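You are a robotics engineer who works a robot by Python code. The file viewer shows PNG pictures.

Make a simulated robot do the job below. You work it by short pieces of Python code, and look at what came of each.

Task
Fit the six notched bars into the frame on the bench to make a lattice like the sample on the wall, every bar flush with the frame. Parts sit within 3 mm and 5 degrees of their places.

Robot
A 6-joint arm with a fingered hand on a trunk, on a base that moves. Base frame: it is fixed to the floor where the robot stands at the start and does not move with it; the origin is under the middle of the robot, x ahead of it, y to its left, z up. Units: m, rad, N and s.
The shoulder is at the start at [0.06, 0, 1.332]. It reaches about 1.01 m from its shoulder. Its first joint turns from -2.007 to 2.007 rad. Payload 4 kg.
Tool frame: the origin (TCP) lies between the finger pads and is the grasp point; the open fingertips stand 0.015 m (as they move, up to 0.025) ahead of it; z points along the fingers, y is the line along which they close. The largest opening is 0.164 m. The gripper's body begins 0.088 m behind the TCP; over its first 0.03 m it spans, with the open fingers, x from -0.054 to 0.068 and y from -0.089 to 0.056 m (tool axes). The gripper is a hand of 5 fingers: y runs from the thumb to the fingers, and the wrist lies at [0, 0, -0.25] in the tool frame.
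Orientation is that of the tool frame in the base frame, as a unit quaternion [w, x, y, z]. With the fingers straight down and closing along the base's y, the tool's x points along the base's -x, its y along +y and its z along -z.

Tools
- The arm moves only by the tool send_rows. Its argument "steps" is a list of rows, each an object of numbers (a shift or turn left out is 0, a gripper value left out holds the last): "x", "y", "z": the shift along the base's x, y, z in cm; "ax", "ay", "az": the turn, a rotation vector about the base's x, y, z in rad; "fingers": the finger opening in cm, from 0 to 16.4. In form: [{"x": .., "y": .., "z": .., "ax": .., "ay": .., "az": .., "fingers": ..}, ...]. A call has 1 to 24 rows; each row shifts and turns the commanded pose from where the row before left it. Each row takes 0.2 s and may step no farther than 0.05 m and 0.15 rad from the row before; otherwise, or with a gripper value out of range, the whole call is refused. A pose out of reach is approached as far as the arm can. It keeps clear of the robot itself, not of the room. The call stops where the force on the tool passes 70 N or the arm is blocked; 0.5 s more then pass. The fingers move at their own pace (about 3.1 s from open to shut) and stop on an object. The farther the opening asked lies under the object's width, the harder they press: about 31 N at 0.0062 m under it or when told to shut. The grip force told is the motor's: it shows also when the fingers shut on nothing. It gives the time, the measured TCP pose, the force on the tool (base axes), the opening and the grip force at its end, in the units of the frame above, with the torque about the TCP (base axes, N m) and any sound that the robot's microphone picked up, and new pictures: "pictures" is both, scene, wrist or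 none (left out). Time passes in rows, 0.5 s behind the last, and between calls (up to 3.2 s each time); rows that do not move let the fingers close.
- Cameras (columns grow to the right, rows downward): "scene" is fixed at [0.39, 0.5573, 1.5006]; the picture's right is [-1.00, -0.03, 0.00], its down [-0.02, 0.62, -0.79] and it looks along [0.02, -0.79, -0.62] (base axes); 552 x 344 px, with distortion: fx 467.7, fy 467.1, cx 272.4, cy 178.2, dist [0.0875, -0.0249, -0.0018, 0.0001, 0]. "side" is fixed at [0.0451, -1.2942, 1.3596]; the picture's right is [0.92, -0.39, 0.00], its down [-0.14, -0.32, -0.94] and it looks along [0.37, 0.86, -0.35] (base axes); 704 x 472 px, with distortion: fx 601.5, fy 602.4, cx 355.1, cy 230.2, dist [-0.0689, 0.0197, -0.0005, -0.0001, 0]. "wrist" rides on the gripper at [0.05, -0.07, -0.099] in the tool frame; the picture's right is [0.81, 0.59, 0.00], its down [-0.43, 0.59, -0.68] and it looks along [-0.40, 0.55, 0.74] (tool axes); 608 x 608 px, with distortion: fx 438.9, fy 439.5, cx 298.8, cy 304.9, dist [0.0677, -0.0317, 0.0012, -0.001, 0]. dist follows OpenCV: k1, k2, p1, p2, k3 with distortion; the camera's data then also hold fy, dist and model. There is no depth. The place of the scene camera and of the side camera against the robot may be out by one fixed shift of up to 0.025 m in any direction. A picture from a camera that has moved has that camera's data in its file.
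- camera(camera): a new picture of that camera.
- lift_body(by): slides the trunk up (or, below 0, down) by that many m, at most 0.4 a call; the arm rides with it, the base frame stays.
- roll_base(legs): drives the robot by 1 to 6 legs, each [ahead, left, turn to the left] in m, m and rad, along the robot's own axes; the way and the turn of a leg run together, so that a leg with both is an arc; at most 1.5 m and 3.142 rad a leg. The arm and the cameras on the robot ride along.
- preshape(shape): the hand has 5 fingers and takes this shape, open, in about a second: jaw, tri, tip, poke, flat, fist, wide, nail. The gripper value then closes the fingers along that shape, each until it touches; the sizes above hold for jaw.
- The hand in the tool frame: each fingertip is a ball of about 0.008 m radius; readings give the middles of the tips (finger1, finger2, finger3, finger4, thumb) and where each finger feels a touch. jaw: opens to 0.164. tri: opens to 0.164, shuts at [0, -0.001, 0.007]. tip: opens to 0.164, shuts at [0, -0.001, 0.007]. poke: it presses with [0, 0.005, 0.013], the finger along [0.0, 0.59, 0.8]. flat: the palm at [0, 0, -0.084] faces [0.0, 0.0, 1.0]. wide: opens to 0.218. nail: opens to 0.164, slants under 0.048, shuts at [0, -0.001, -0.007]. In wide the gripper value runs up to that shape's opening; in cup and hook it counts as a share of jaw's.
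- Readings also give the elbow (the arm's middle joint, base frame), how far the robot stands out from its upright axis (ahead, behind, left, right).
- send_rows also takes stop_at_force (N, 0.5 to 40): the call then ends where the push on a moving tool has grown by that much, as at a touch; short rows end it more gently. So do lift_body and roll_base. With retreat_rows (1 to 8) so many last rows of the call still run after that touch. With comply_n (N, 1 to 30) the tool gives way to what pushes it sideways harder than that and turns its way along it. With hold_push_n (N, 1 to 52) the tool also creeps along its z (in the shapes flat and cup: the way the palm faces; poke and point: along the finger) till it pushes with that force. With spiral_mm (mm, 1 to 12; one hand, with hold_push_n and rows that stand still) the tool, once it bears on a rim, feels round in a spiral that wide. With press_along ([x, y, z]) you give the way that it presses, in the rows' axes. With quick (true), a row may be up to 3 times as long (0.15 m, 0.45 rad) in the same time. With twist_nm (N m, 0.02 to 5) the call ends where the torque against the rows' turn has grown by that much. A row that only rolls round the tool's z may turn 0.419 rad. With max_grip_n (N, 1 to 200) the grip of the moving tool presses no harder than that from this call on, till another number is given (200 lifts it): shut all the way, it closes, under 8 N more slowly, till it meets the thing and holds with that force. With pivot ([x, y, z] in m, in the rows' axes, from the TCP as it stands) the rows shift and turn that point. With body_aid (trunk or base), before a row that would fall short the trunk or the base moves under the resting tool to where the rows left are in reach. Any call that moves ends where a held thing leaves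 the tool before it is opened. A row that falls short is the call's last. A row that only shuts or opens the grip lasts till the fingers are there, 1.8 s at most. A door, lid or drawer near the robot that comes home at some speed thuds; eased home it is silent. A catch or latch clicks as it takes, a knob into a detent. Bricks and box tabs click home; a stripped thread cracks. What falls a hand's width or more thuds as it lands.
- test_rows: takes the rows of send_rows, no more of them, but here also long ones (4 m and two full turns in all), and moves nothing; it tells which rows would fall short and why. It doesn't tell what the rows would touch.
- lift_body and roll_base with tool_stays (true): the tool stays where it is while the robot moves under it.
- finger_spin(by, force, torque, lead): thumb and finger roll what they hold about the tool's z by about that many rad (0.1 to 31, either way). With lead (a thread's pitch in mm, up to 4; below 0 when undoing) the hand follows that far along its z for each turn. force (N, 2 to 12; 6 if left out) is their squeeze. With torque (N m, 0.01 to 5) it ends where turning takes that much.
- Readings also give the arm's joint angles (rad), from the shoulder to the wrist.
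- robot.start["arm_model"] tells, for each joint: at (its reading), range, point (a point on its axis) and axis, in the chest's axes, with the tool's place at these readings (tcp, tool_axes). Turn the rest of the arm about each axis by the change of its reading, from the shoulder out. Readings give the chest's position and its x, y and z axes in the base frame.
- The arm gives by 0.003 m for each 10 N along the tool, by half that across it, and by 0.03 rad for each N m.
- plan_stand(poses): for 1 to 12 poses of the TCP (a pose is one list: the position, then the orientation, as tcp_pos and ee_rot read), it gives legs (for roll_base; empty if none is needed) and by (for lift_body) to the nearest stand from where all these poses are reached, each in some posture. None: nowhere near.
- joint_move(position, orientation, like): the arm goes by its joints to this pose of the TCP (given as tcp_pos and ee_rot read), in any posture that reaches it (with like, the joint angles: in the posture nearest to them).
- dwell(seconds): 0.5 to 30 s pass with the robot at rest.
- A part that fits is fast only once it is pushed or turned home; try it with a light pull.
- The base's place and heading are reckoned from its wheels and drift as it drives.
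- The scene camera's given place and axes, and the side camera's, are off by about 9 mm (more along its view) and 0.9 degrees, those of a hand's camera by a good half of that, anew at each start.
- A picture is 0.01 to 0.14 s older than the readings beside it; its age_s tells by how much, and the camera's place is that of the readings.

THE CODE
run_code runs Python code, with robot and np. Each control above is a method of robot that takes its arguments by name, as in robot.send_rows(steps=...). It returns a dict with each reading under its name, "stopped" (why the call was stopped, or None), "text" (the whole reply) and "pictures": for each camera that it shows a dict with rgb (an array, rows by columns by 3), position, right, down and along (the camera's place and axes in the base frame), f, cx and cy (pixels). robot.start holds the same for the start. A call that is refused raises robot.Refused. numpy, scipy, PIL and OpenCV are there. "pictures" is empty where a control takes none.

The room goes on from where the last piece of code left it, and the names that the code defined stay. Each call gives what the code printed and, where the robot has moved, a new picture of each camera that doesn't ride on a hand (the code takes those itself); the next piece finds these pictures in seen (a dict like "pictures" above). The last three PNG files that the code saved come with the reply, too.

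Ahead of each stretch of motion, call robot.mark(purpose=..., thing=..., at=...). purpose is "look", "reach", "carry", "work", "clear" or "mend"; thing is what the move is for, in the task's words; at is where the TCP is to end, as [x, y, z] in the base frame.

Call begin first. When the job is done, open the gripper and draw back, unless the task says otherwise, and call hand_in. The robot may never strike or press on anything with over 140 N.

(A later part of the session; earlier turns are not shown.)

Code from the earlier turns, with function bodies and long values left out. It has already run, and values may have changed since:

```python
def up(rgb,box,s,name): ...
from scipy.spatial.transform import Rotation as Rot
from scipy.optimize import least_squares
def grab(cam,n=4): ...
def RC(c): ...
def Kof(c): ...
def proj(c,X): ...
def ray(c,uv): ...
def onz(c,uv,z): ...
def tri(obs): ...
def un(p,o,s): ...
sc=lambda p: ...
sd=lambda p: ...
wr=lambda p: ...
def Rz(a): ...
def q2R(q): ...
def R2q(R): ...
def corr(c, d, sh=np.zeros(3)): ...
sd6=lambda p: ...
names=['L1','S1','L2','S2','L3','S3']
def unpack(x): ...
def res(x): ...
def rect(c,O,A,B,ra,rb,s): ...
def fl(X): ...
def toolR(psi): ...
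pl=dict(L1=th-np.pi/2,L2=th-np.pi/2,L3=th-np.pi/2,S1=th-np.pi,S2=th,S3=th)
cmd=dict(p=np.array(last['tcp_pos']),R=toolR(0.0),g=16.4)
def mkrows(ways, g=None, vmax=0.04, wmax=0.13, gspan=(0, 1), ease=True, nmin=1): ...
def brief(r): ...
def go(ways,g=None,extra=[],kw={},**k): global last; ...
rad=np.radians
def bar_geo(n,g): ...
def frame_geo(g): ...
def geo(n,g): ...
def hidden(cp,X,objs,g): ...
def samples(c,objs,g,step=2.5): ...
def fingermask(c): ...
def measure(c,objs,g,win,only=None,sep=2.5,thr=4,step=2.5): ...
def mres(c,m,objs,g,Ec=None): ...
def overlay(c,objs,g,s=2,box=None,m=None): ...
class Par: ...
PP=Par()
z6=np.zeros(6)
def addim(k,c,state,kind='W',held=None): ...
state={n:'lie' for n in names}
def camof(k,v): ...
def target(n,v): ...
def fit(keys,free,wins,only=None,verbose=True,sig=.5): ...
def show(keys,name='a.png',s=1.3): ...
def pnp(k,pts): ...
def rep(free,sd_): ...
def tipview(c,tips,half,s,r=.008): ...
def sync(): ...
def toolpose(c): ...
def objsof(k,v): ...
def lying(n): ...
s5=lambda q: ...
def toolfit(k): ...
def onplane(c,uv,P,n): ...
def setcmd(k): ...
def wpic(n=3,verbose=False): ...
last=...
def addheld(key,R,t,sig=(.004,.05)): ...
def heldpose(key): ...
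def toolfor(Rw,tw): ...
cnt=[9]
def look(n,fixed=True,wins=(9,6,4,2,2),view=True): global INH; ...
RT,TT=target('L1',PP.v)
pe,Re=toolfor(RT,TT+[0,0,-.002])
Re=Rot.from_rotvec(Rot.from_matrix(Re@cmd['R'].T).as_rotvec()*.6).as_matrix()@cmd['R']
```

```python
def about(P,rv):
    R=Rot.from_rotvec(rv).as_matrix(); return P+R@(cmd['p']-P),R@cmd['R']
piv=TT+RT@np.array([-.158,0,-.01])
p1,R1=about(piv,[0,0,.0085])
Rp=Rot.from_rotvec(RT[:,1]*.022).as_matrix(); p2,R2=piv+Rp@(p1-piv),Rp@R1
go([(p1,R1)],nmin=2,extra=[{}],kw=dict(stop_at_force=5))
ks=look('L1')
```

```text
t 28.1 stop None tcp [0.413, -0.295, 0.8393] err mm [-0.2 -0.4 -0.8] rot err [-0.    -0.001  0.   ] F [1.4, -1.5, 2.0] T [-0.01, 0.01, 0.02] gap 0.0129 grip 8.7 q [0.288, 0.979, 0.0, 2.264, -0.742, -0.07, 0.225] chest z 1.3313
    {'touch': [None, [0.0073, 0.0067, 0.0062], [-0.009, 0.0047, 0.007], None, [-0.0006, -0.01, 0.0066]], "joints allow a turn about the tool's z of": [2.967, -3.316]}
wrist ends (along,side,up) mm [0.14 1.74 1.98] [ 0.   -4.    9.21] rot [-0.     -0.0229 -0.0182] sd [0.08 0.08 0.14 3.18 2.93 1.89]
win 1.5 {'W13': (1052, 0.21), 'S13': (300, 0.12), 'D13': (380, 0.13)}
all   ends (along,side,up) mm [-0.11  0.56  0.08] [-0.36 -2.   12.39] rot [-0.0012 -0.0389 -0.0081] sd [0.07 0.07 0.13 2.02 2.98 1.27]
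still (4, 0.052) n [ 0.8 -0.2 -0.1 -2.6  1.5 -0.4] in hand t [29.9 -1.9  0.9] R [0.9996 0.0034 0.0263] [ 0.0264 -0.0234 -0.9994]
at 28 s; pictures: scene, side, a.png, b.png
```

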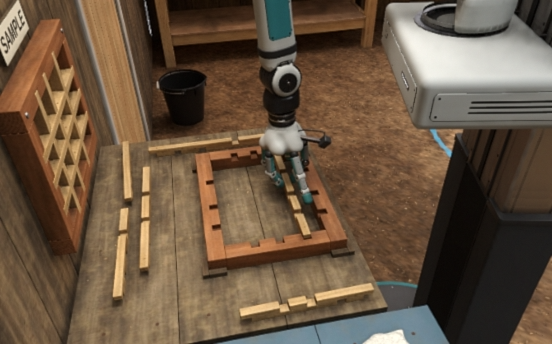

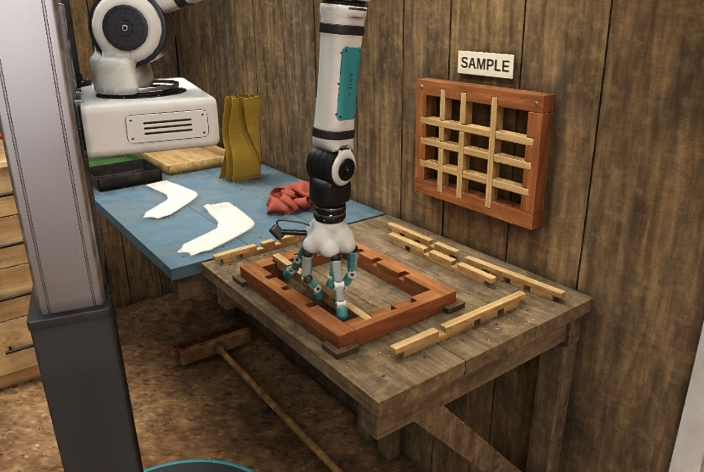

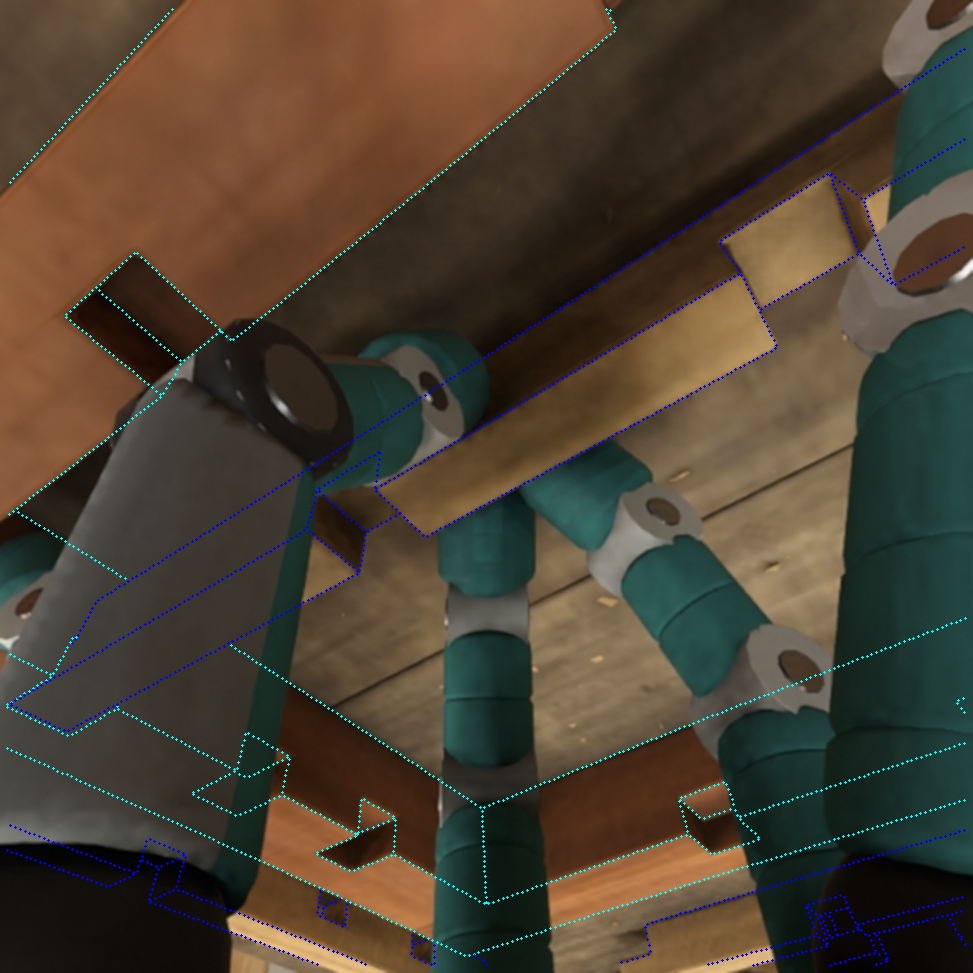

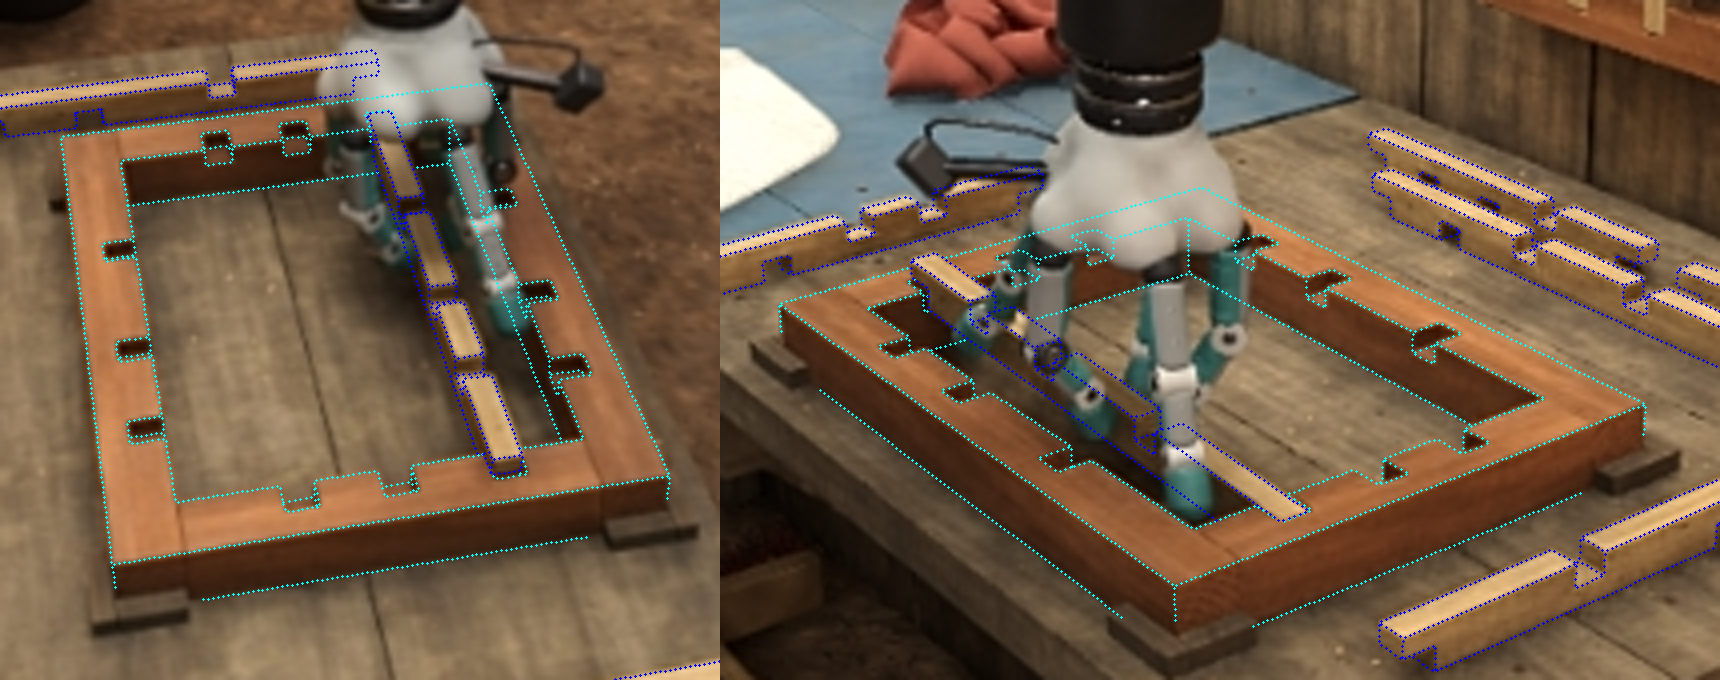

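```python
go([(cmd['p']+RT[:,1]*.0016+[0,0,.0004],cmd['R'])],nmin=3,extra=[{}],kw=dict(stop_at_force=6))
ks=look('L1')
```

```text
t 29.1 stop None tcp [0.4122, -0.2961, 0.8416] err mm [ 0.2 -1.3  1.3] rot err [0.001 0.    0.002] F [2.2, 1.6, -1.7] T [0.04, -0.02, -0.03] gap 0.0128 grip 8.3 q [0.293, 0.977, 0.0, 2.269, -0.721, -0.073, 0.199] chest z 1.3312
    {'touch': [None, [0.0081, 0.0054, 0.0069], [-0.0086, 0.0057, 0.0074], None, [-0.0004, -0.0101, 0.0069]], "joints allow a turn about the tool's z of": [2.967, -3.316]}
wrist ends (along,side,up) mm [0.   1.47 1.71] [-0.12 -1.88  9.59] rot [ 0.0038 -0.0249 -0.0105] sd [0.07 0.06 0.12 2.53 2.94 1.55]
win 1.5 {'W14': (1031, 0.2), 'S14': (299, 0.12), 'D14': (380, 0.13)}
all   ends (along,side,up) mm [-0.03  0.71  0.48] [-0.25 -0.26 12.18] rot [ 0.0017 -0.037  -0.003 ] sd [0.07 0.06 0.12 2.01 2.92 1.25]
still (4, 0.07) n [-0.1  0.3 -0.3 -0.3 -0.3  0.9] in hand t [30.2 -1.3  1.3] R [ 0.9996 -0.0007  0.0289] [ 0.0289 -0.0197 -0.9994]
at 29 s; pictures: scene, side, a.png, b.png
```

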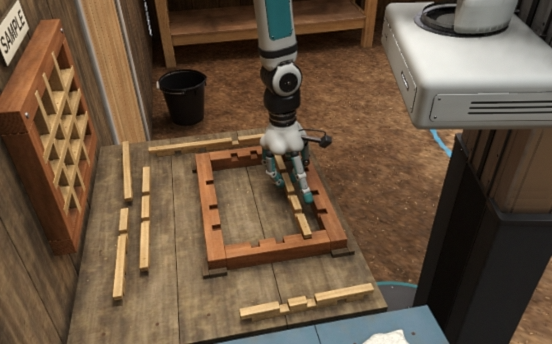

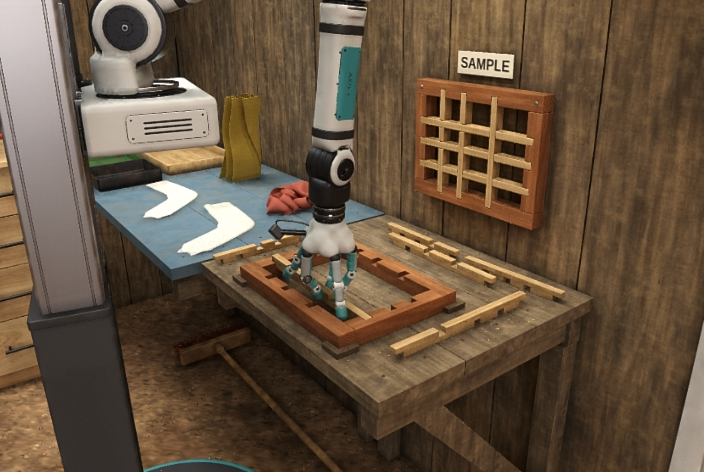

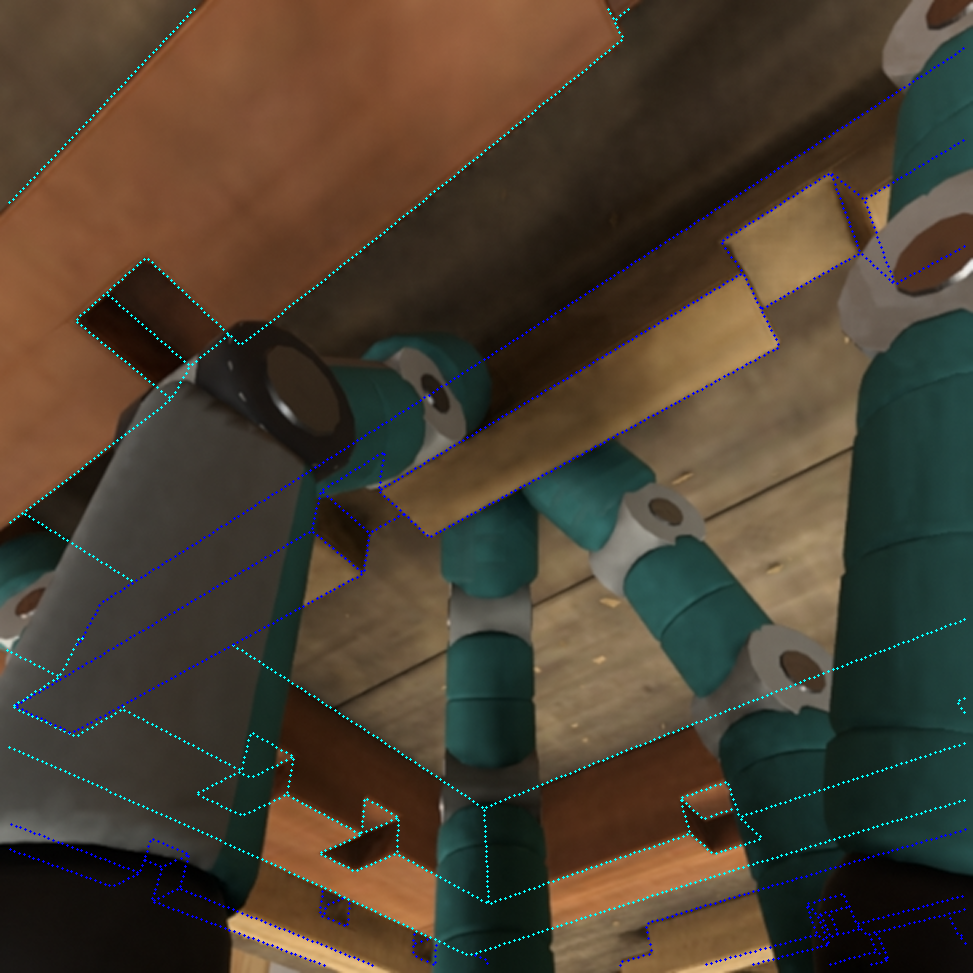

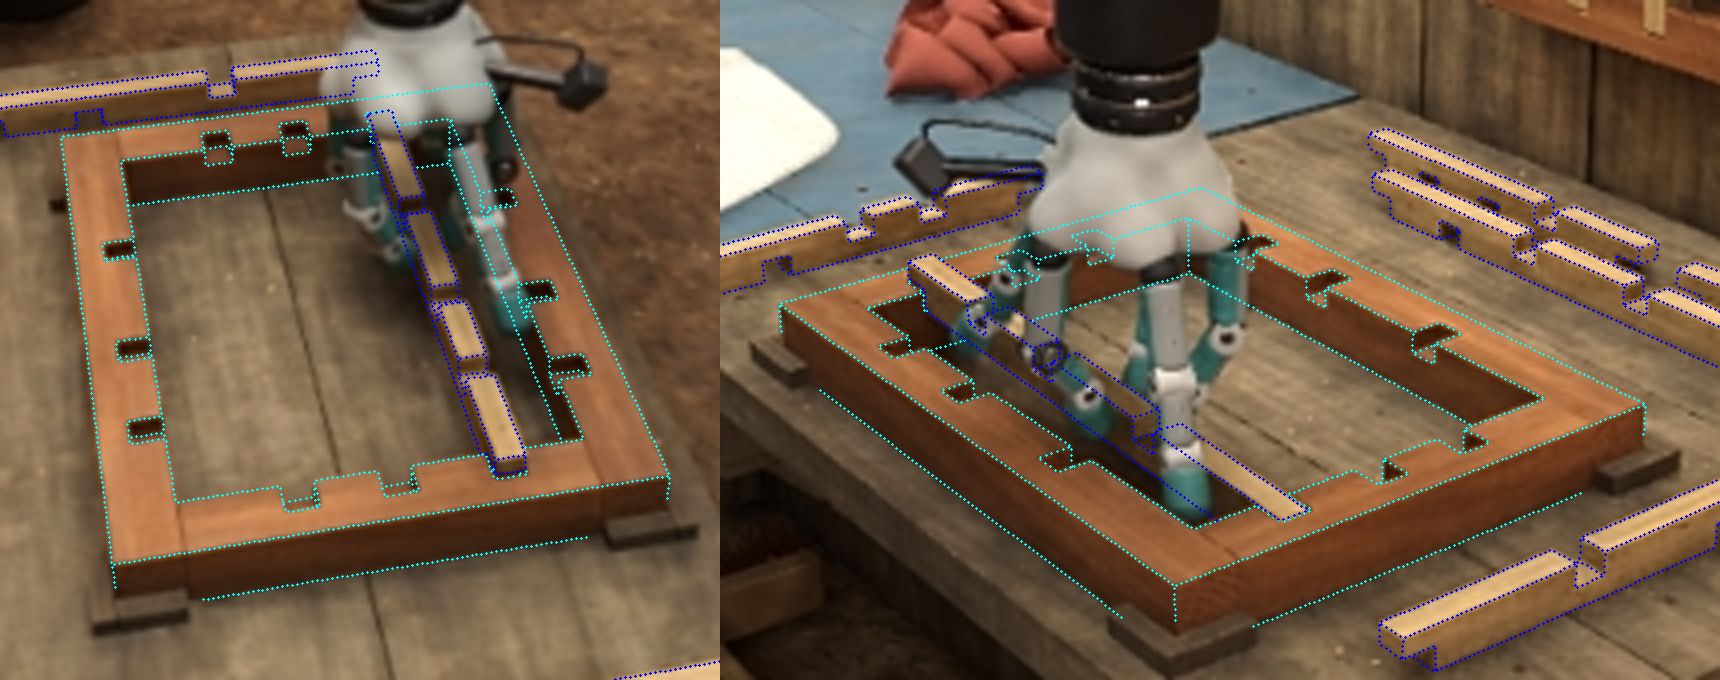

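```python
go([(cmd['p']+[0,0,-.0065],cmd['R'])],nmin=4,vmax=.002,kw=dict(stop_at_force=5))
ks=look('L1')
```

```text
t 30.2 stop stopped in row 3: the force on the tool changed by as much as was asked; the commanded pose now lies on the row's line, as far along as the tool got tcp [0.4131, -0.295, 0.8393] err mm [ 0.9 -0.   5.4] rot err [-0.001 -0.001  0.   ] F [1.3, -0.3, -1.2] T [-0.02, 0.0, -0.02] gap 0.0128 grip 8.3 q [0.29, 0.979, 0.0, 2.267, -0.702, -0.072, 0.182] chest z 1.3312
    {'touch': [None, [0.0084, 0.0054, 0.0071], [-0.0087, 0.0063, 0.0072], None, [0.0001, -0.0103, 0.0067]], "joints allow a turn about the tool's z of": [2.967, -3.316], 'stopped in row 3': "the force on the tool changed by as much as was asked; the commanded pose now lies on the row's line, as far along as the tool got"}
t: 30.2
tcp_pos: [0.4131, -0.295, 0.8393]
ee_rot: [-0.032, 0.622, 0.783, 0.012]
wrist_force: [1.3, -0.3, -1.2]
wrist_torque: [-0.02, 0.0, -0.02]
finger_gap: 0.0128
grasp_force: 8.3
shape: tri
fingertips: [[0.0941, -0.0296, 0.0046], [0.0083, 0.0124, 0.0072], [-0.0097, 0.0119, 0.0073], [-0.0939, -0.0311, 0.0043], [0.0007, -0.0152, 0.0067]]
touch: [-, [0.0084, 0.0054, 0.0071], [-0.0087, 0.0063, 0.0072], -, [0.0001, -0.0103, 0.0067]]
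joint angles: [0.29, 0.979, 0.0, 2.267, -0.702, -0.072, 0.182]
elbow: [0.4229, -0.3098, 1.4938]
joints allow a turn about the tool's z of: [2.967, -3.316]
trunk travel left (down, up): [-0.86, 0.13]
robot x, y, heading: [0.0609, -0.2231, 0.002]
stands out: [0.448, 0.333, 0.312, 0.313]
chest position: [0.0638, -0.2213, 1.3312]
chest axes: [[1.0, 0.0013, -0.0015], [-0.0013, 1.0, -0.0003], [0.0015, 0.0003, 1.0]]
stopped in row 3: the force on the tool changed by as much as was asked; the commanded pose now lies on the row's line, as far along as the tool got
wrist ends (along,side,up) mm [0.43 1.36 4.67] [ 0.42 -1.76  4.56] rot [ 0.0159  0.0003 -0.0099] sd [0.08 0.08 0.14 3.15 2.84 1.89]
win 1.5 {'W15': (1060, 0.22), 'S15': (299, 0.11), 'D15': (383, 0.12)}
all   ends (along,side,up) mm [0.24 0.55 3.41] [ 0.22 -0.45  6.59] rot [ 0.015  -0.0101 -0.0031] sd [0.07 0.06 0.12 2.09 2.93 1.3 ]
still (4, 0.077) n [ 0.3  0.2 -0.3 -1.2  1.4  2.5] in hand t [30.3 -1.3  2. ] R [ 0.9985 -0.001   0.0544] [ 0.0544 -0.0072 -0.9985]
at 30 s; pictures: scene, side, a.png, b.png
```

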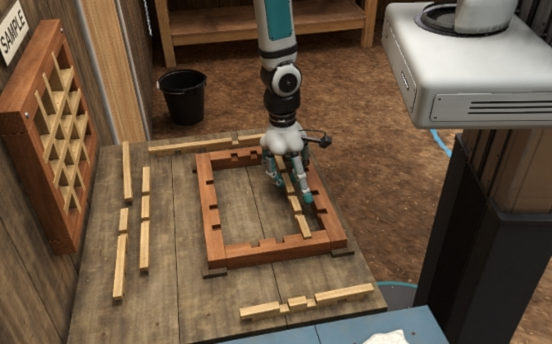

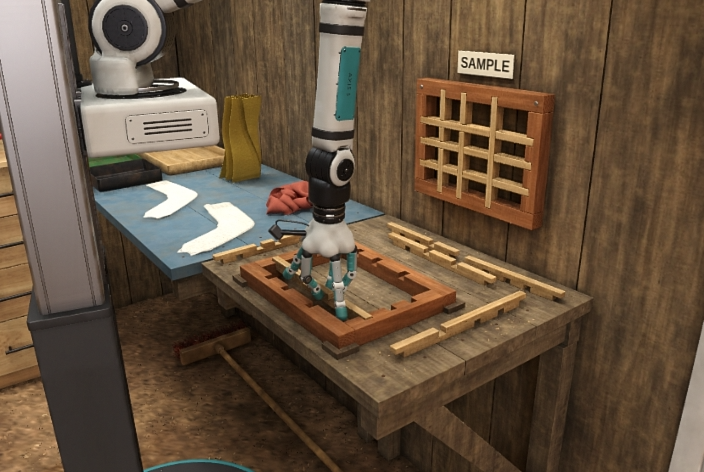

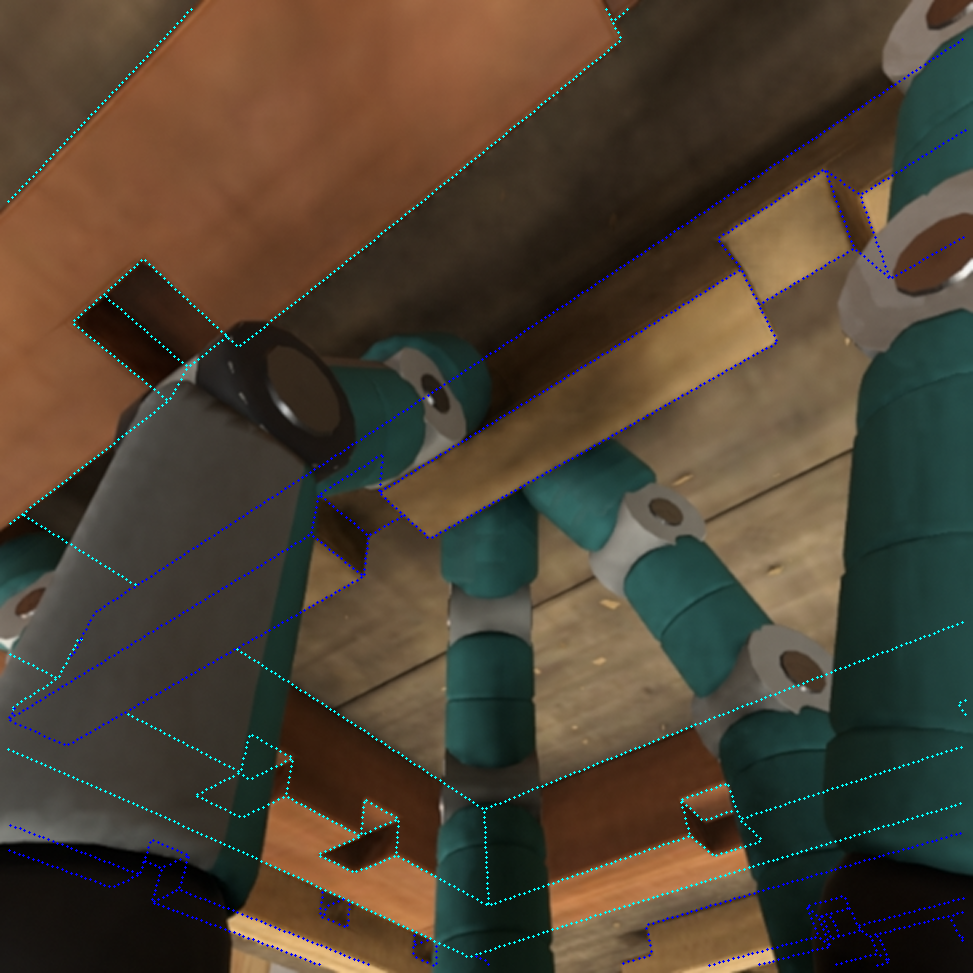

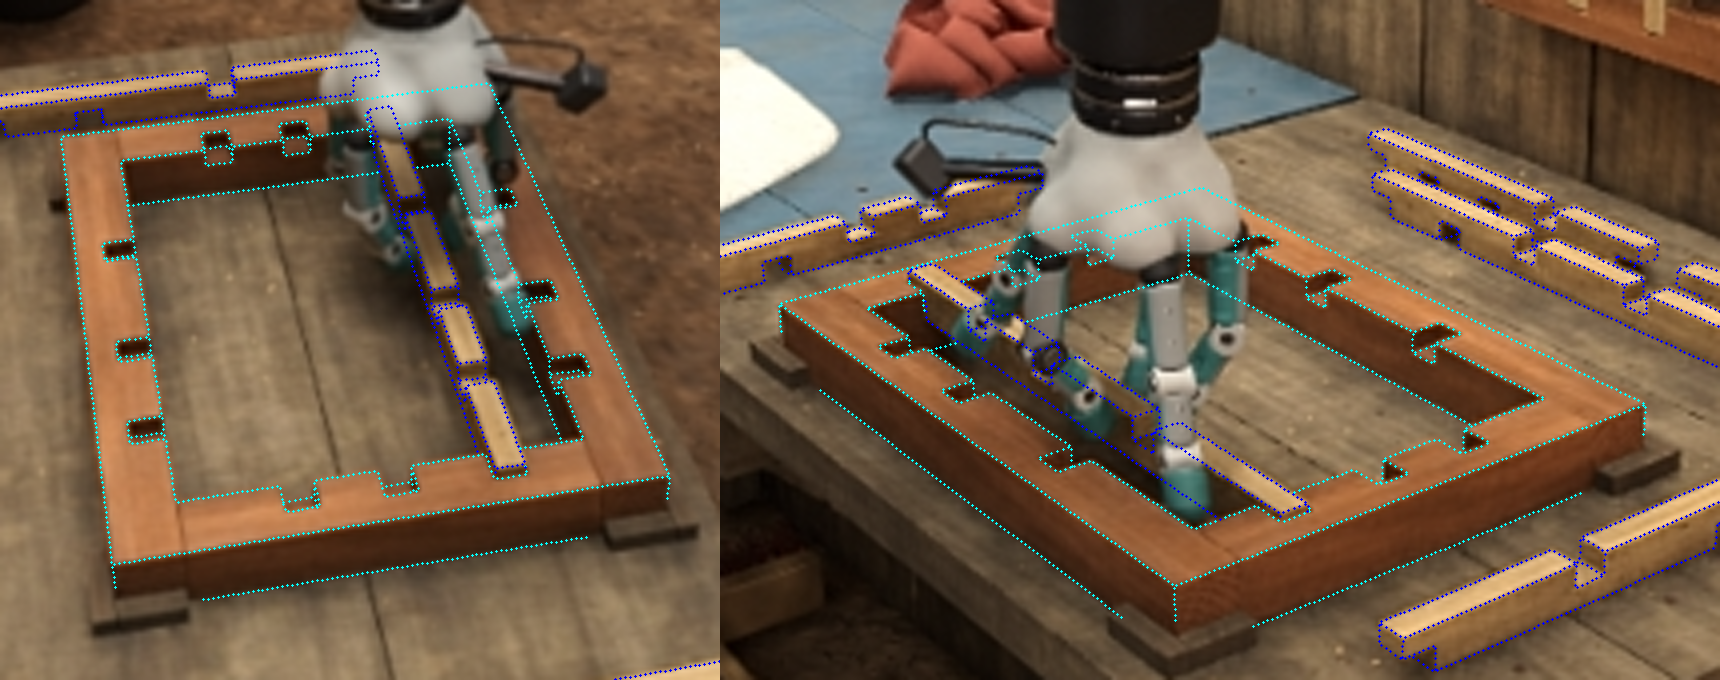

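```python
robot.mark(purpose='work',thing='long bar with three upward notches',at=[float(x) for x in cmd['p']+[0,0,-.0055]])
go([(cmd['p']-RT[:,1]*.0005+[0,0,-.0068],cmd['R'])],nmin=4,vmax=.002,kw=dict(stop_at_force=6))
ks=look('L1')
```

```text
t 31.7 stop None tcp [0.4121, -0.2938, 0.8353] err mm [-0.7  0.8  2.2] rot err [ 0.001 -0.001  0.001] F [1.6, -0.5, 5.2] T [0.03, -0.01, -0.03] gap 0.0122 grip 7.9 q [0.29, 0.997, 0.0, 2.257, -0.639, -0.079, 0.119] chest z 1.3313
    {'touch': [None, [0.0076, 0.0064, 0.0075], [-0.0089, 0.0061, 0.0071], None, [-0.0004, -0.0097, 0.0067]], "joints allow a turn about the tool's z of": [2.967, -3.142]}
wrist ends (along,side,up) mm [0.7  1.56 1.23] [ 0.67 -1.64 -2.14] rot [ 0.0042  0.0106 -0.0101] sd [0.07 0.07 0.13 3.09 2.95 1.83]
win 1.5 {'W16': (1045, 0.21), 'S16': (296, 0.12), 'D16': (389, 0.12)}
all   ends (along,side,up) mm [ 0.48  0.71 -0.06] [ 0.48 -0.32 -0.06] rot [ 0.0032  0.     -0.0033] sd [0.07 0.06 0.12 2.22 2.91 1.34]
still (4, 0.019) n [ 1.2 -0.2 -0.3 -0.7  0.3 -0.4] in hand t [30.4 -1.3  1.7] R [ 0.9979 -0.0006  0.0644] [ 0.0644 -0.0185 -0.9978]
at 32 s; pictures: scene, side, a.png, b.png
```

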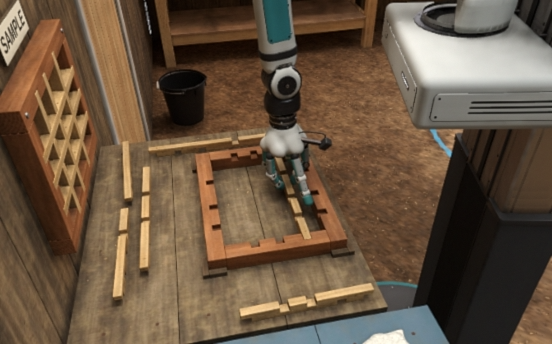

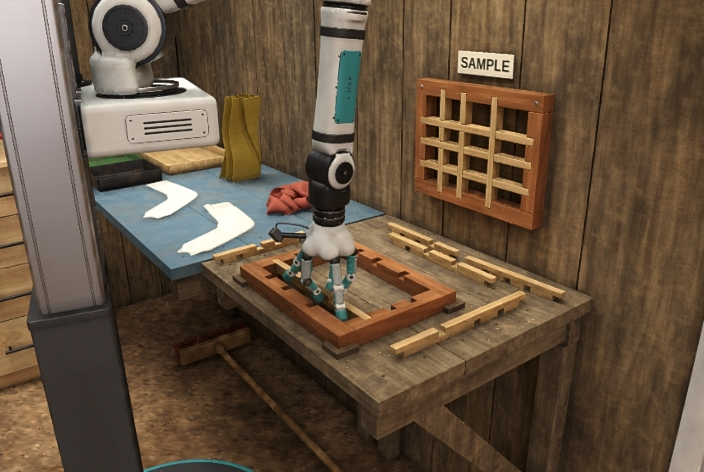

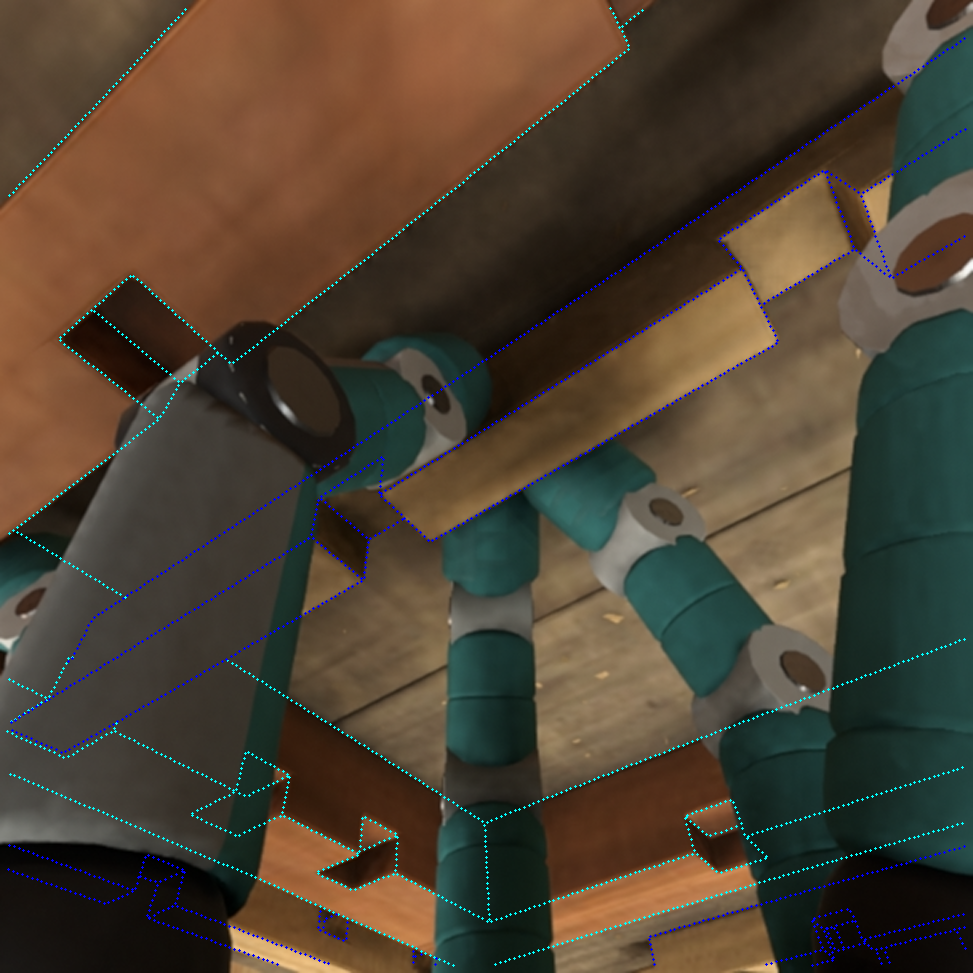

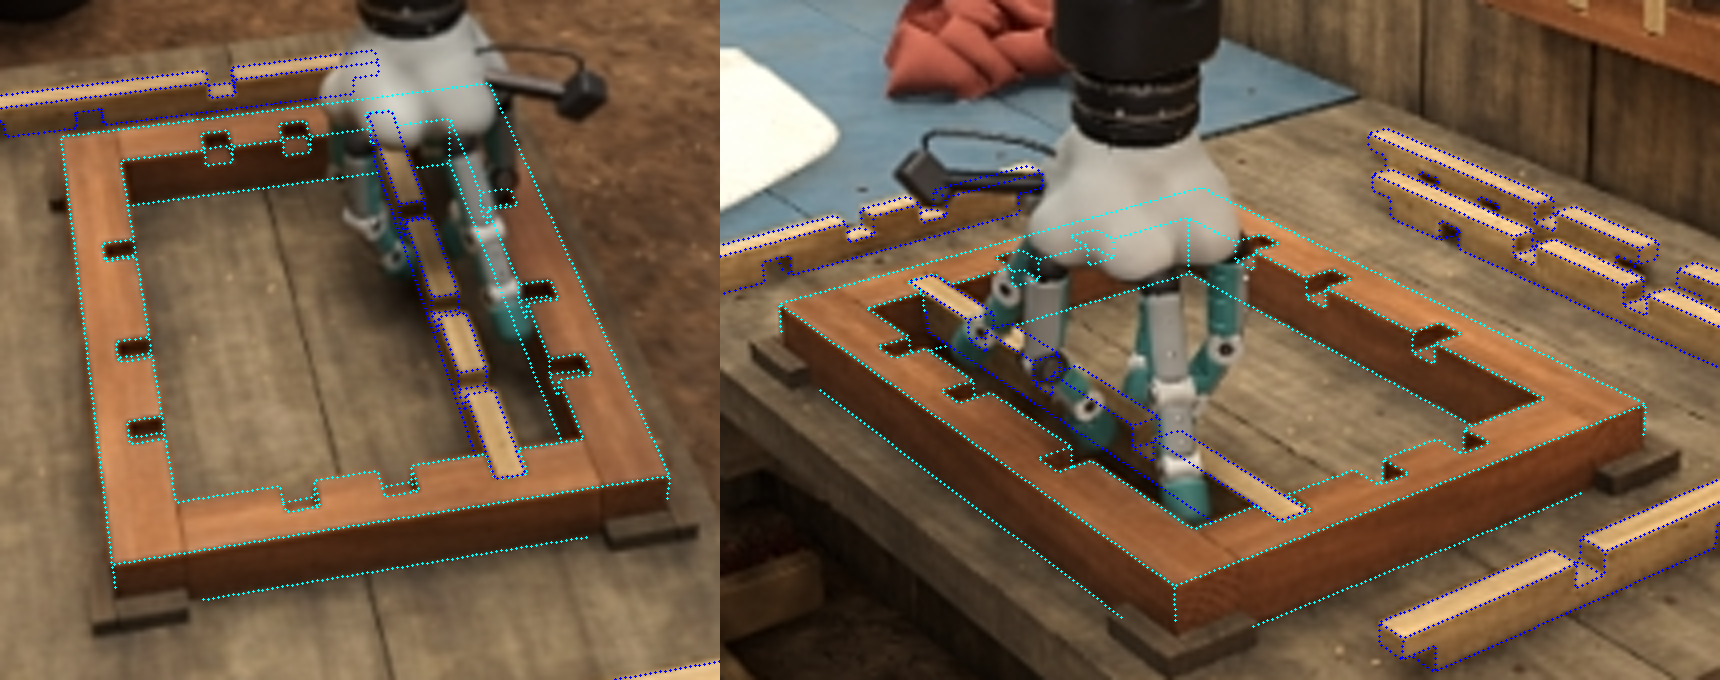

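```python
state['L1']='in'
robot.mark(purpose='clear',thing='long bar with three upward notches',at=[float(x) for x in cmd['p']+[0,0,.035]])
last=robot.send_rows(steps=[{'fingers':2.9}]); cmd['g']=2.9; brief(last); print(last['fingertips'])
Rs,ts=lying('S1'); ga=.019
Rg=toolR(PP.v['S1b'][2]); pg=ts+Rs@np.array([ga,0,0])+Rg@np.array([0,.002,0])+[0,0,.0005]
p1=cmd['p']+[0,0,.035]; R1=cmd['R']
go([(p1,R1)],vmax=.02,ease=False)
robot.mark(purpose='reach',thing='short bar with one downward notch',at=[float(x) for x in pg])
go([(np.array([.43,-.16,.945]),toolR(rad(-38))),(pg+[0,0,.14],Rg)],g=3.3,gspan=(0,.3))
last=robot.lift_body(by=-.11); cmd['p']=cmd['p']+[0,0,-.11]; brief(last)
def lookpick(n,old):
    i=cnt[0]; cnt[0]+=1; w=wpic(); k='W%d'%i; tag='_%d'%i
    PP.add(n+tag,PP.v[n+state[n][3:]],.01); state[n]='lie'+tag
    addim(k,w,state); PP.pr['n'+k]=(z6,np.array([.0008]*3+[.002]*3))
    fit([k],['n'+k],[8,5,3],only=[m for m in names+['F'] if m!=n],verbose=False)
    fit([k],[n+tag],[10,6,3],only=[n],verbose=False); fit([k],[n+tag,'n'+k],[3,2])
    print('still',w['still'],'n',np.round(PP.v['n'+k]*1e3,1),n,PP.v[n+tag],'was',PP.v[old])
    setcmd(k); Rb,tb=lying(n); print('tips in bar frame',np.round((w['tips']@cmd['R'].T+cmd['p']-tb)@Rb*1e3,1))
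    show([k],'a.png',1.6); return k
k=lookpick('S1','S1b')
```

```text
t 33.6 stop None tcp [0.4121, -0.2933, 0.8352] err mm [-0.   1.4  0.7] rot err [0.002 0.001 0.003] F [0.6, 0.7, -0.1] T [0.04, 0.01, 0.04] gap 0.0292 grip 0.1 q [0.29, 0.997, 0.0, 2.257, -0.658, -0.077, 0.14] chest z 1.3313
    {'mean force': [0.27, -0.14, 0.62], 'touch': [None, None, None, [-0.1195, -0.0324, -0.0056], None], "joints allow a turn about the tool's z of": [2.967, -3.316]}
[[0.1106, -0.0361, -0.0091], [0.0127, 0.0192, 0.0065], [-0.0128, 0.0171, 0.0063], [-0.1095, -0.0352, -0.0071], [-0.0001, -0.0232, 0.0067]]
t 34.7 stop None tcp [0.4118, -0.2954, 0.8668] err mm [-0.3 -0.7 -2.7] rot err [-0.008 -0.001  0.001] F [0.5, 0.5, 0.0] T [-0.01, 0.0, 0.03] gap 0.0292 grip 0.1 q [0.288, 0.89, 0.0, 2.32, -1.087, -0.044, 0.571] chest z 1.3313
    {"joints allow a turn about the tool's z of": [2.618, -4.014]}
t 37.4 stop None tcp [0.4207, -0.0854, 0.9511] err mm [  34.4 -125.   -12.3] rot err [ 0.035  0.012 -0.543] F [-0.5, 0.2, 0.1] T [0.01, -0.01, 0.01] gap 0.0324 grip 0.1 q [-0.396, 0.614, 0.0, 2.402, -2.847, -0.117, 1.983] chest z 1.3317
    {'out of reach, approached as far as the arm can': 'row 10 (row 10: joint 4 at its end (1 is at the shoulder); short by 0.028 m and 0.122 rad)', "joints allow a turn about the tool's z of": [1.047, -4.887]}
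t 39.3 stop None tcp [0.4213, -0.0861, 0.8501] err mm [  35.  -125.7   -3.3] rot err [ 0.034  0.002 -0.561] F [2.5, -4.1, 28.8] T [-0.38, -0.06, 0.09] gap 0.037 grip 7.5 q [-0.398, 0.586, 0.0, 2.412, -2.906, -0.127, 2.061] chest z 1.2228
    {'touch': [None, None, [-0.0166, 0.0178, 0.014], None, [0.0023, -0.0229, 0.0131]]}
win 3 {'W17': (1010, 0.44)}
win 2 {'W17': (1010, 0.43)}
still (4, 0.024) n [-1.  -1.4  0.1 -0.1 -2.1  1. ] S1 [0.3686 0.0348 0.2576] was [0.3683 0.0332 0.236 ]
tips in bar frame [[ -94.4 -101.2   36.6]
 [  18.1 -109.1   19.9]
 [  41.6 -121.    22.5]
 [  91.4 -223.    33.3]
 [   7.1 -150.8   21.8]]
at 39 s; pictures: scene, side, a.png
```

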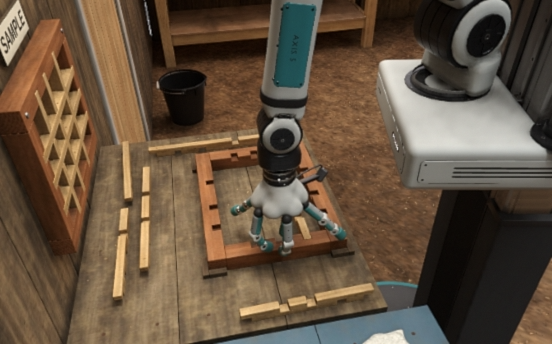

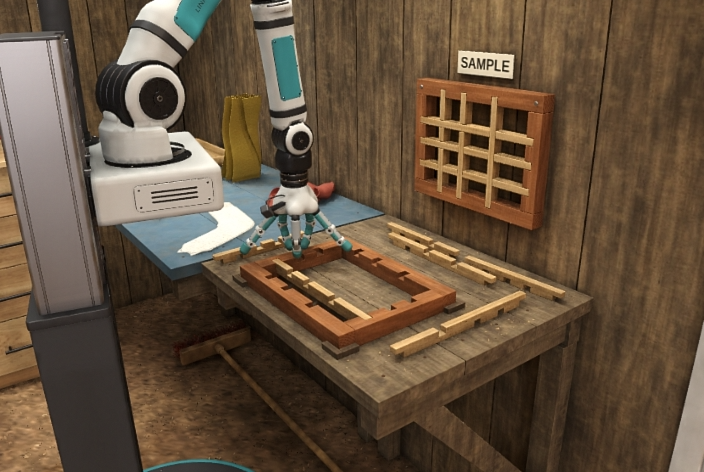

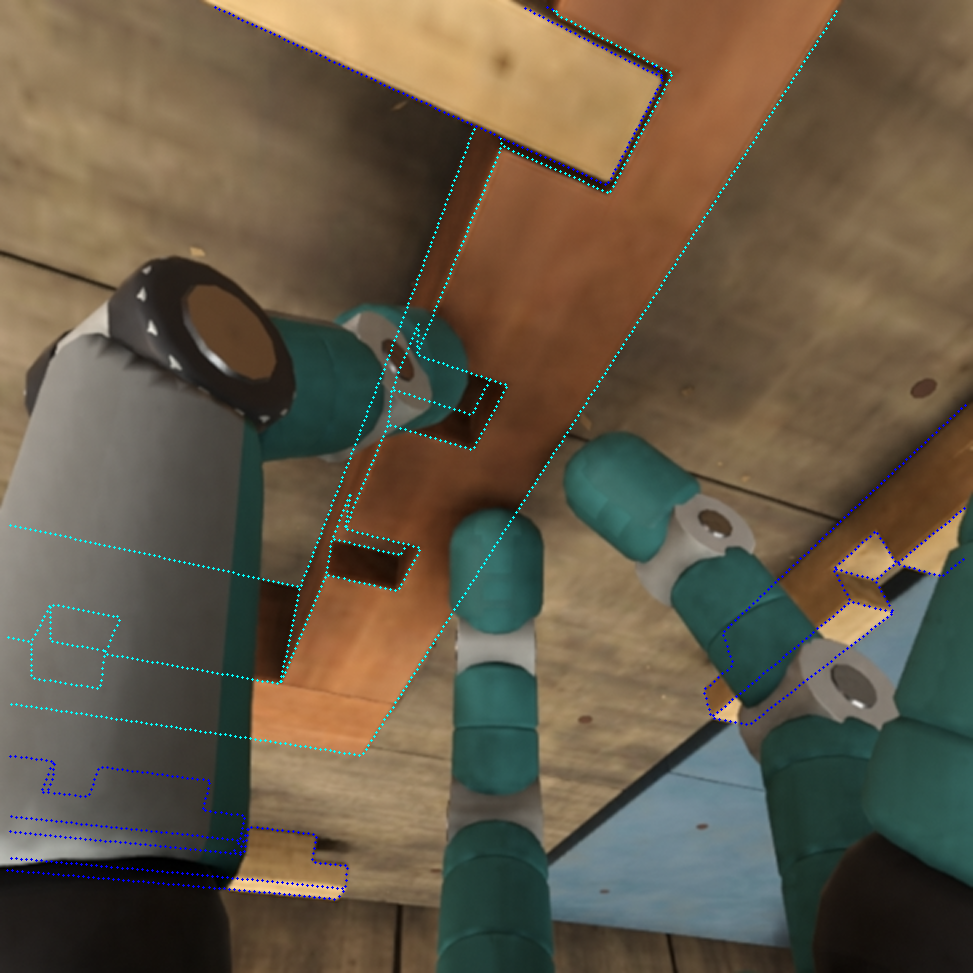

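```python
state['S1']='lieb'
def short(r): return any('out of reach' in k for k in r.keys())
_go=go
def go(*a,**k):
    r=_go(*a,**k)
    if short(r): sync(); raise RuntimeError('fell short')
    return r
print(robot.test_rows(steps=[{'z':4.5}])['text'])
robot.mark(purpose='mend',thing='short bar with one downward notch',at=[float(x) for x in np.array(last['tcp_pos'])+[0,0,.04]])
last=robot.send_rows(steps=[{'z':2.0},{'z':3.0}]); sync(); print(last['text'])
```

```text
every row is in reach
fingertips at the last pose, as now bent (base frame): [[0.303, -0.087, 0.897], [0.414, -0.064, 0.88], [0.44, -0.07, 0.882], [0.515, -0.154, 0.892], [0.414, -0.107, 0.882]]
t: 40.4
tcp_pos: [0.4206, -0.0847, 0.8685]
ee_rot: [-0.005, 0.152, 0.988, 0.027]
wrist_force: [0.4, 0.2, 0.7]
wrist_torque: [0.01, 0.0, 0.02]
finger_gap: 0.0319
grasp_force: 0.1
shape: tri
fingertips: [[0.1086, -0.0353, -0.0077], [0.0148, 0.0191, 0.0062], [-0.0137, 0.0183, 0.006], [-0.113, -0.0358, -0.0111], [0.0003, -0.0247, 0.0068]]
joint angles: [-0.384, 0.518, 0.0, 2.436, -2.843, -0.173, 1.969]
elbow: [0.3152, -0.1426, 1.5085]
joints allow a turn about the tool's z of: [0.873, -4.887]
trunk travel left (down, up): [-0.75, 0.24]
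robot x, y, heading: [0.0611, -0.2229, 0.002]
stands out: [0.471, 0.333, 0.312, 0.313]
chest position: [0.0628, -0.2194, 1.2215]
chest axes: [[1.0, 0.0013, -0.0017], [-0.0013, 1.0, -0.0018], [0.0017, 0.0018, 1.0]]
stopped in row 2: the held thing left the tool; the commanded pose is now the measured one
at 40 s; pictures: scene, side
```

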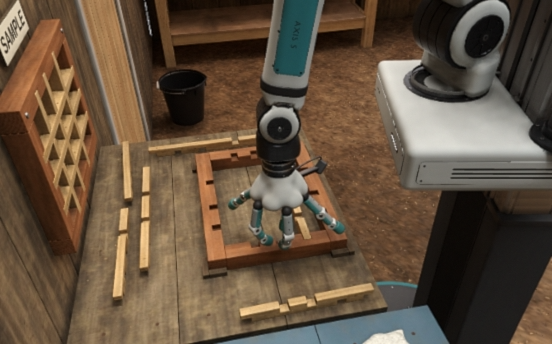

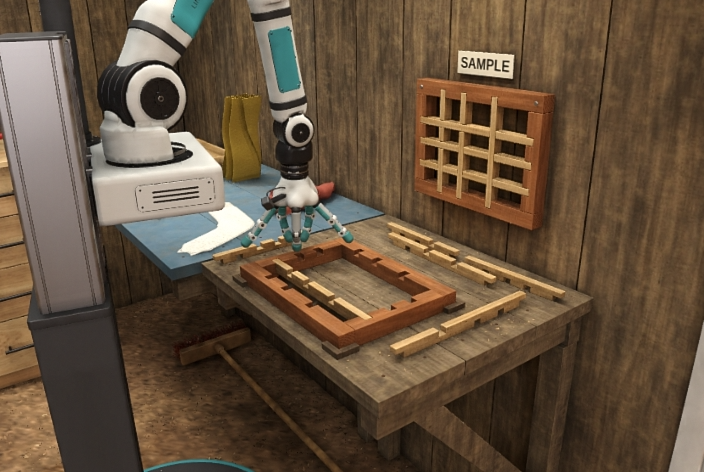

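```python
AM=robot.start['arm_model']
def FK(q,chest=None):
    chest=np.array(last['chest position']) if chest is None else chest
    T=np.eye(4)
    for i in range(7):
        ax=np.array(AM['axis'][i])
        if not ax.any(): continue
        R=Rot.from_rotvec(ax/np.linalg.norm(ax)*(q[i]-AM['at'][i])).as_matrix(); P=np.array(AM['point'][i]); M=np.eye(4); M[:3,:3]=R; M[:3,3]=P-R@P; T=T@M
    return T[:3,:3]@np.array(AM['tool_axes']).T, T[:3,:3]@np.array(AM['tcp'])+T[:3,3]+chest
def IK(pp,R,q0,chest=None):
    def f(x):
        q=np.insert(x,2,0); R2,p2=FK(q,chest); return np.r_[p2-pp,.2*Rot.from_matrix(R2@R.T).as_rotvec()]
    s=least_squares(f,np.delete(np.array(q0,float),2)); return np.insert(s.x,2,0),np.abs(s.fun).max()
qa=np.array(last['joint angles']); print(FK(qa)[1],last['tcp_pos'])
Rs,ts=lying('S1'); Rg=toolR(PP.v['S1b'][2]); pg=ts+Rs@np.array([ga,0,0])+Rg@np.array([0,.002,0])+[0,0,.0005]
qb,e=IK(pg+[0,0,.07],Rg,[-.7,.7,0,2.25,0,.2,-1.06]); print(qb,e, IK(pg,Rg,qb))
tips=np.array(last['fingertips'])
for s_ in np.linspace(0,1,9):
    R,pp=FK(qa+(qb-qa)*s_); print(round(s_,2),pp,np.round((tips@R.T+pp)[:,2],3))
for n,psi in pl.items():
    X=target(n,PP.v)[1]; print(n,IK(X,toolR(psi),[0,.7,0,2.25,0,.2,-1.57-psi])[0],IK(X+[0,0,.06],toolR(psi),[0,.7,0,2.25,0,.2,-1.57-psi])[0])
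```

```text
[ 0.4215 -0.0841  0.8696] [0.4206, -0.0847, 0.8685]
[-0.7742  0.496   0.      2.3174  0.0022  0.3282 -1.0347] 6.350327437509851e-09 (array([-0.7744,  0.7087,  0.    ,  2.2543,  0.004 ,  0.1787, -1.0364]), np.float64(3.1083702833889504e-09))
0.0 [ 0.4215 -0.0841  0.8696] [0.877 0.865 0.864 0.877 0.862]
0.12 [ 0.4399 -0.0535  0.8741] [0.872 0.87  0.871 0.886 0.864]
0.25 [ 0.4573 -0.0322  0.8796] [0.868 0.874 0.878 0.9   0.869]
0.38 [ 0.4697 -0.0193  0.8848] [0.866 0.878 0.884 0.914 0.875]
0.5 [ 0.4734 -0.012   0.8887] [0.867 0.881 0.888 0.924 0.88 ]
0.62 [ 0.4665 -0.0067  0.8907] [0.872 0.881 0.888 0.928 0.884]
0.75 [0.4485 0.0012 0.8912] [0.88  0.882 0.887 0.924 0.885]
0.88 [0.4208 0.0156 0.8915] [0.89  0.883 0.886 0.915 0.886]
1.0 [0.3863 0.0396 0.8934] [0.901 0.887 0.887 0.905 0.887]
L1 [ 0.1655  0.6145  0.      2.4981  0.0181  0.0296 -0.4135] [ 0.1656  0.3876  0.      2.5591  0.0027  0.1955 -0.3982]
L2 [ 0.1014  0.6477  0.      2.3557  0.0041  0.1388 -0.3353] [ 0.1015  0.4512  0.      2.4099  0.002   0.281  -0.3333]
L3 [ 0.0591  0.6903  0.      2.2188  0.0025  0.233  -0.2914] [ 0.0592  0.5151  0.      2.2687  0.0016  0.3583 -0.2906]
S1 [-0.1835  0.6382  0.      2.3903  0.0059  0.1135  1.5185] [-0.1833  0.4352  0.      2.4459  0.0026  0.2608  1.5218]
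S2 [ 0.0107  0.6454  0.      2.3638  0.0045  0.133  -1.8159] [ 0.0108  0.4475  0.      2.4183  0.0022  0.2764 -1.8136]
S3 [ 0.2503  0.6727  0.      2.2725  0.0025  0.1971 -2.0534] [ 0.2504  0.4899  0.      2.3239  0.0015  0.3285 -2.0525]
at 40 s; pictures: none, as the robot has not moved
```

```python
robot.mark(purpose='reach',thing='short bar with one downward notch',at=[float(x) for x in pg])
pa=pg+[0,0,.07]
last=robot.joint_move(position=[float(x) for x in pa],orientation=[float(x) for x in R2q(Rg)],like=[float(x) for x in qb]); cmd['p']=pa; cmd['R']=Rg; brief(last)
if not last['stopped'] and np.linalg.norm(np.array(last['tcp_pos'])-pa)<.006:
    last=robot.lift_body(by=-.04); cmd['p']=pa+[0,0,-.04]; brief(last)
    k=lookpick('S1','S1b')
```

```text
t 45.6 stop None tcp [0.3862, 0.0402, 0.8923] err mm [-0.1  0.6 -1.1] rot err [-0.002  0.002 -0.001] F [-0.2, 0.5, -0.5] T [0.0, 0.0, 0.01] gap 0.0321 grip 0.0 q [-0.777, 0.496, 0.0, 2.314, -0.003, 0.332, -1.025] chest z 1.223
t 46.8 stop None tcp [0.3858, 0.04, 0.8553] err mm [-0.5  0.4  1.9] rot err [-0.002  0.002 -0.001] F [-0.1, -0.4, -0.1] T [0.0, 0.01, -0.01] gap 0.0321 grip 0.0 q [-0.775, 0.494, 0.0, 2.314, -0.002, 0.335, -1.026] chest z 1.1812
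Traceback (most recent call last):
  File "code37", line 7, in <module>
    k=lookpick('S1','S1b')
  File "code34", line 16, in lookpick
    fit([k],['n'+k],[8,5,3],only=[m for m in names+['F'] if m!=n],verbose=False)
    ~~~^^^^^^^^^^^^^^^^^^^^^^^^^^^^^^^^^^^^^^^^^^^^^^^^^^^^^^^^^^^^^^^^^^^^^^^^^
  File "code9", line 177, in fit
    x=np.concatenate([PP.v[f] for f in free]); w0=np.concatenate([m['w'] for m in M.values()])
                                                  ~~~~~~~~~~~~~~^^^^^^^^^^^^^^^^^^^^^^^^^^^^^^
ValueError: need at least one array to concatenate
at 47 s; pictures: scene, side
```

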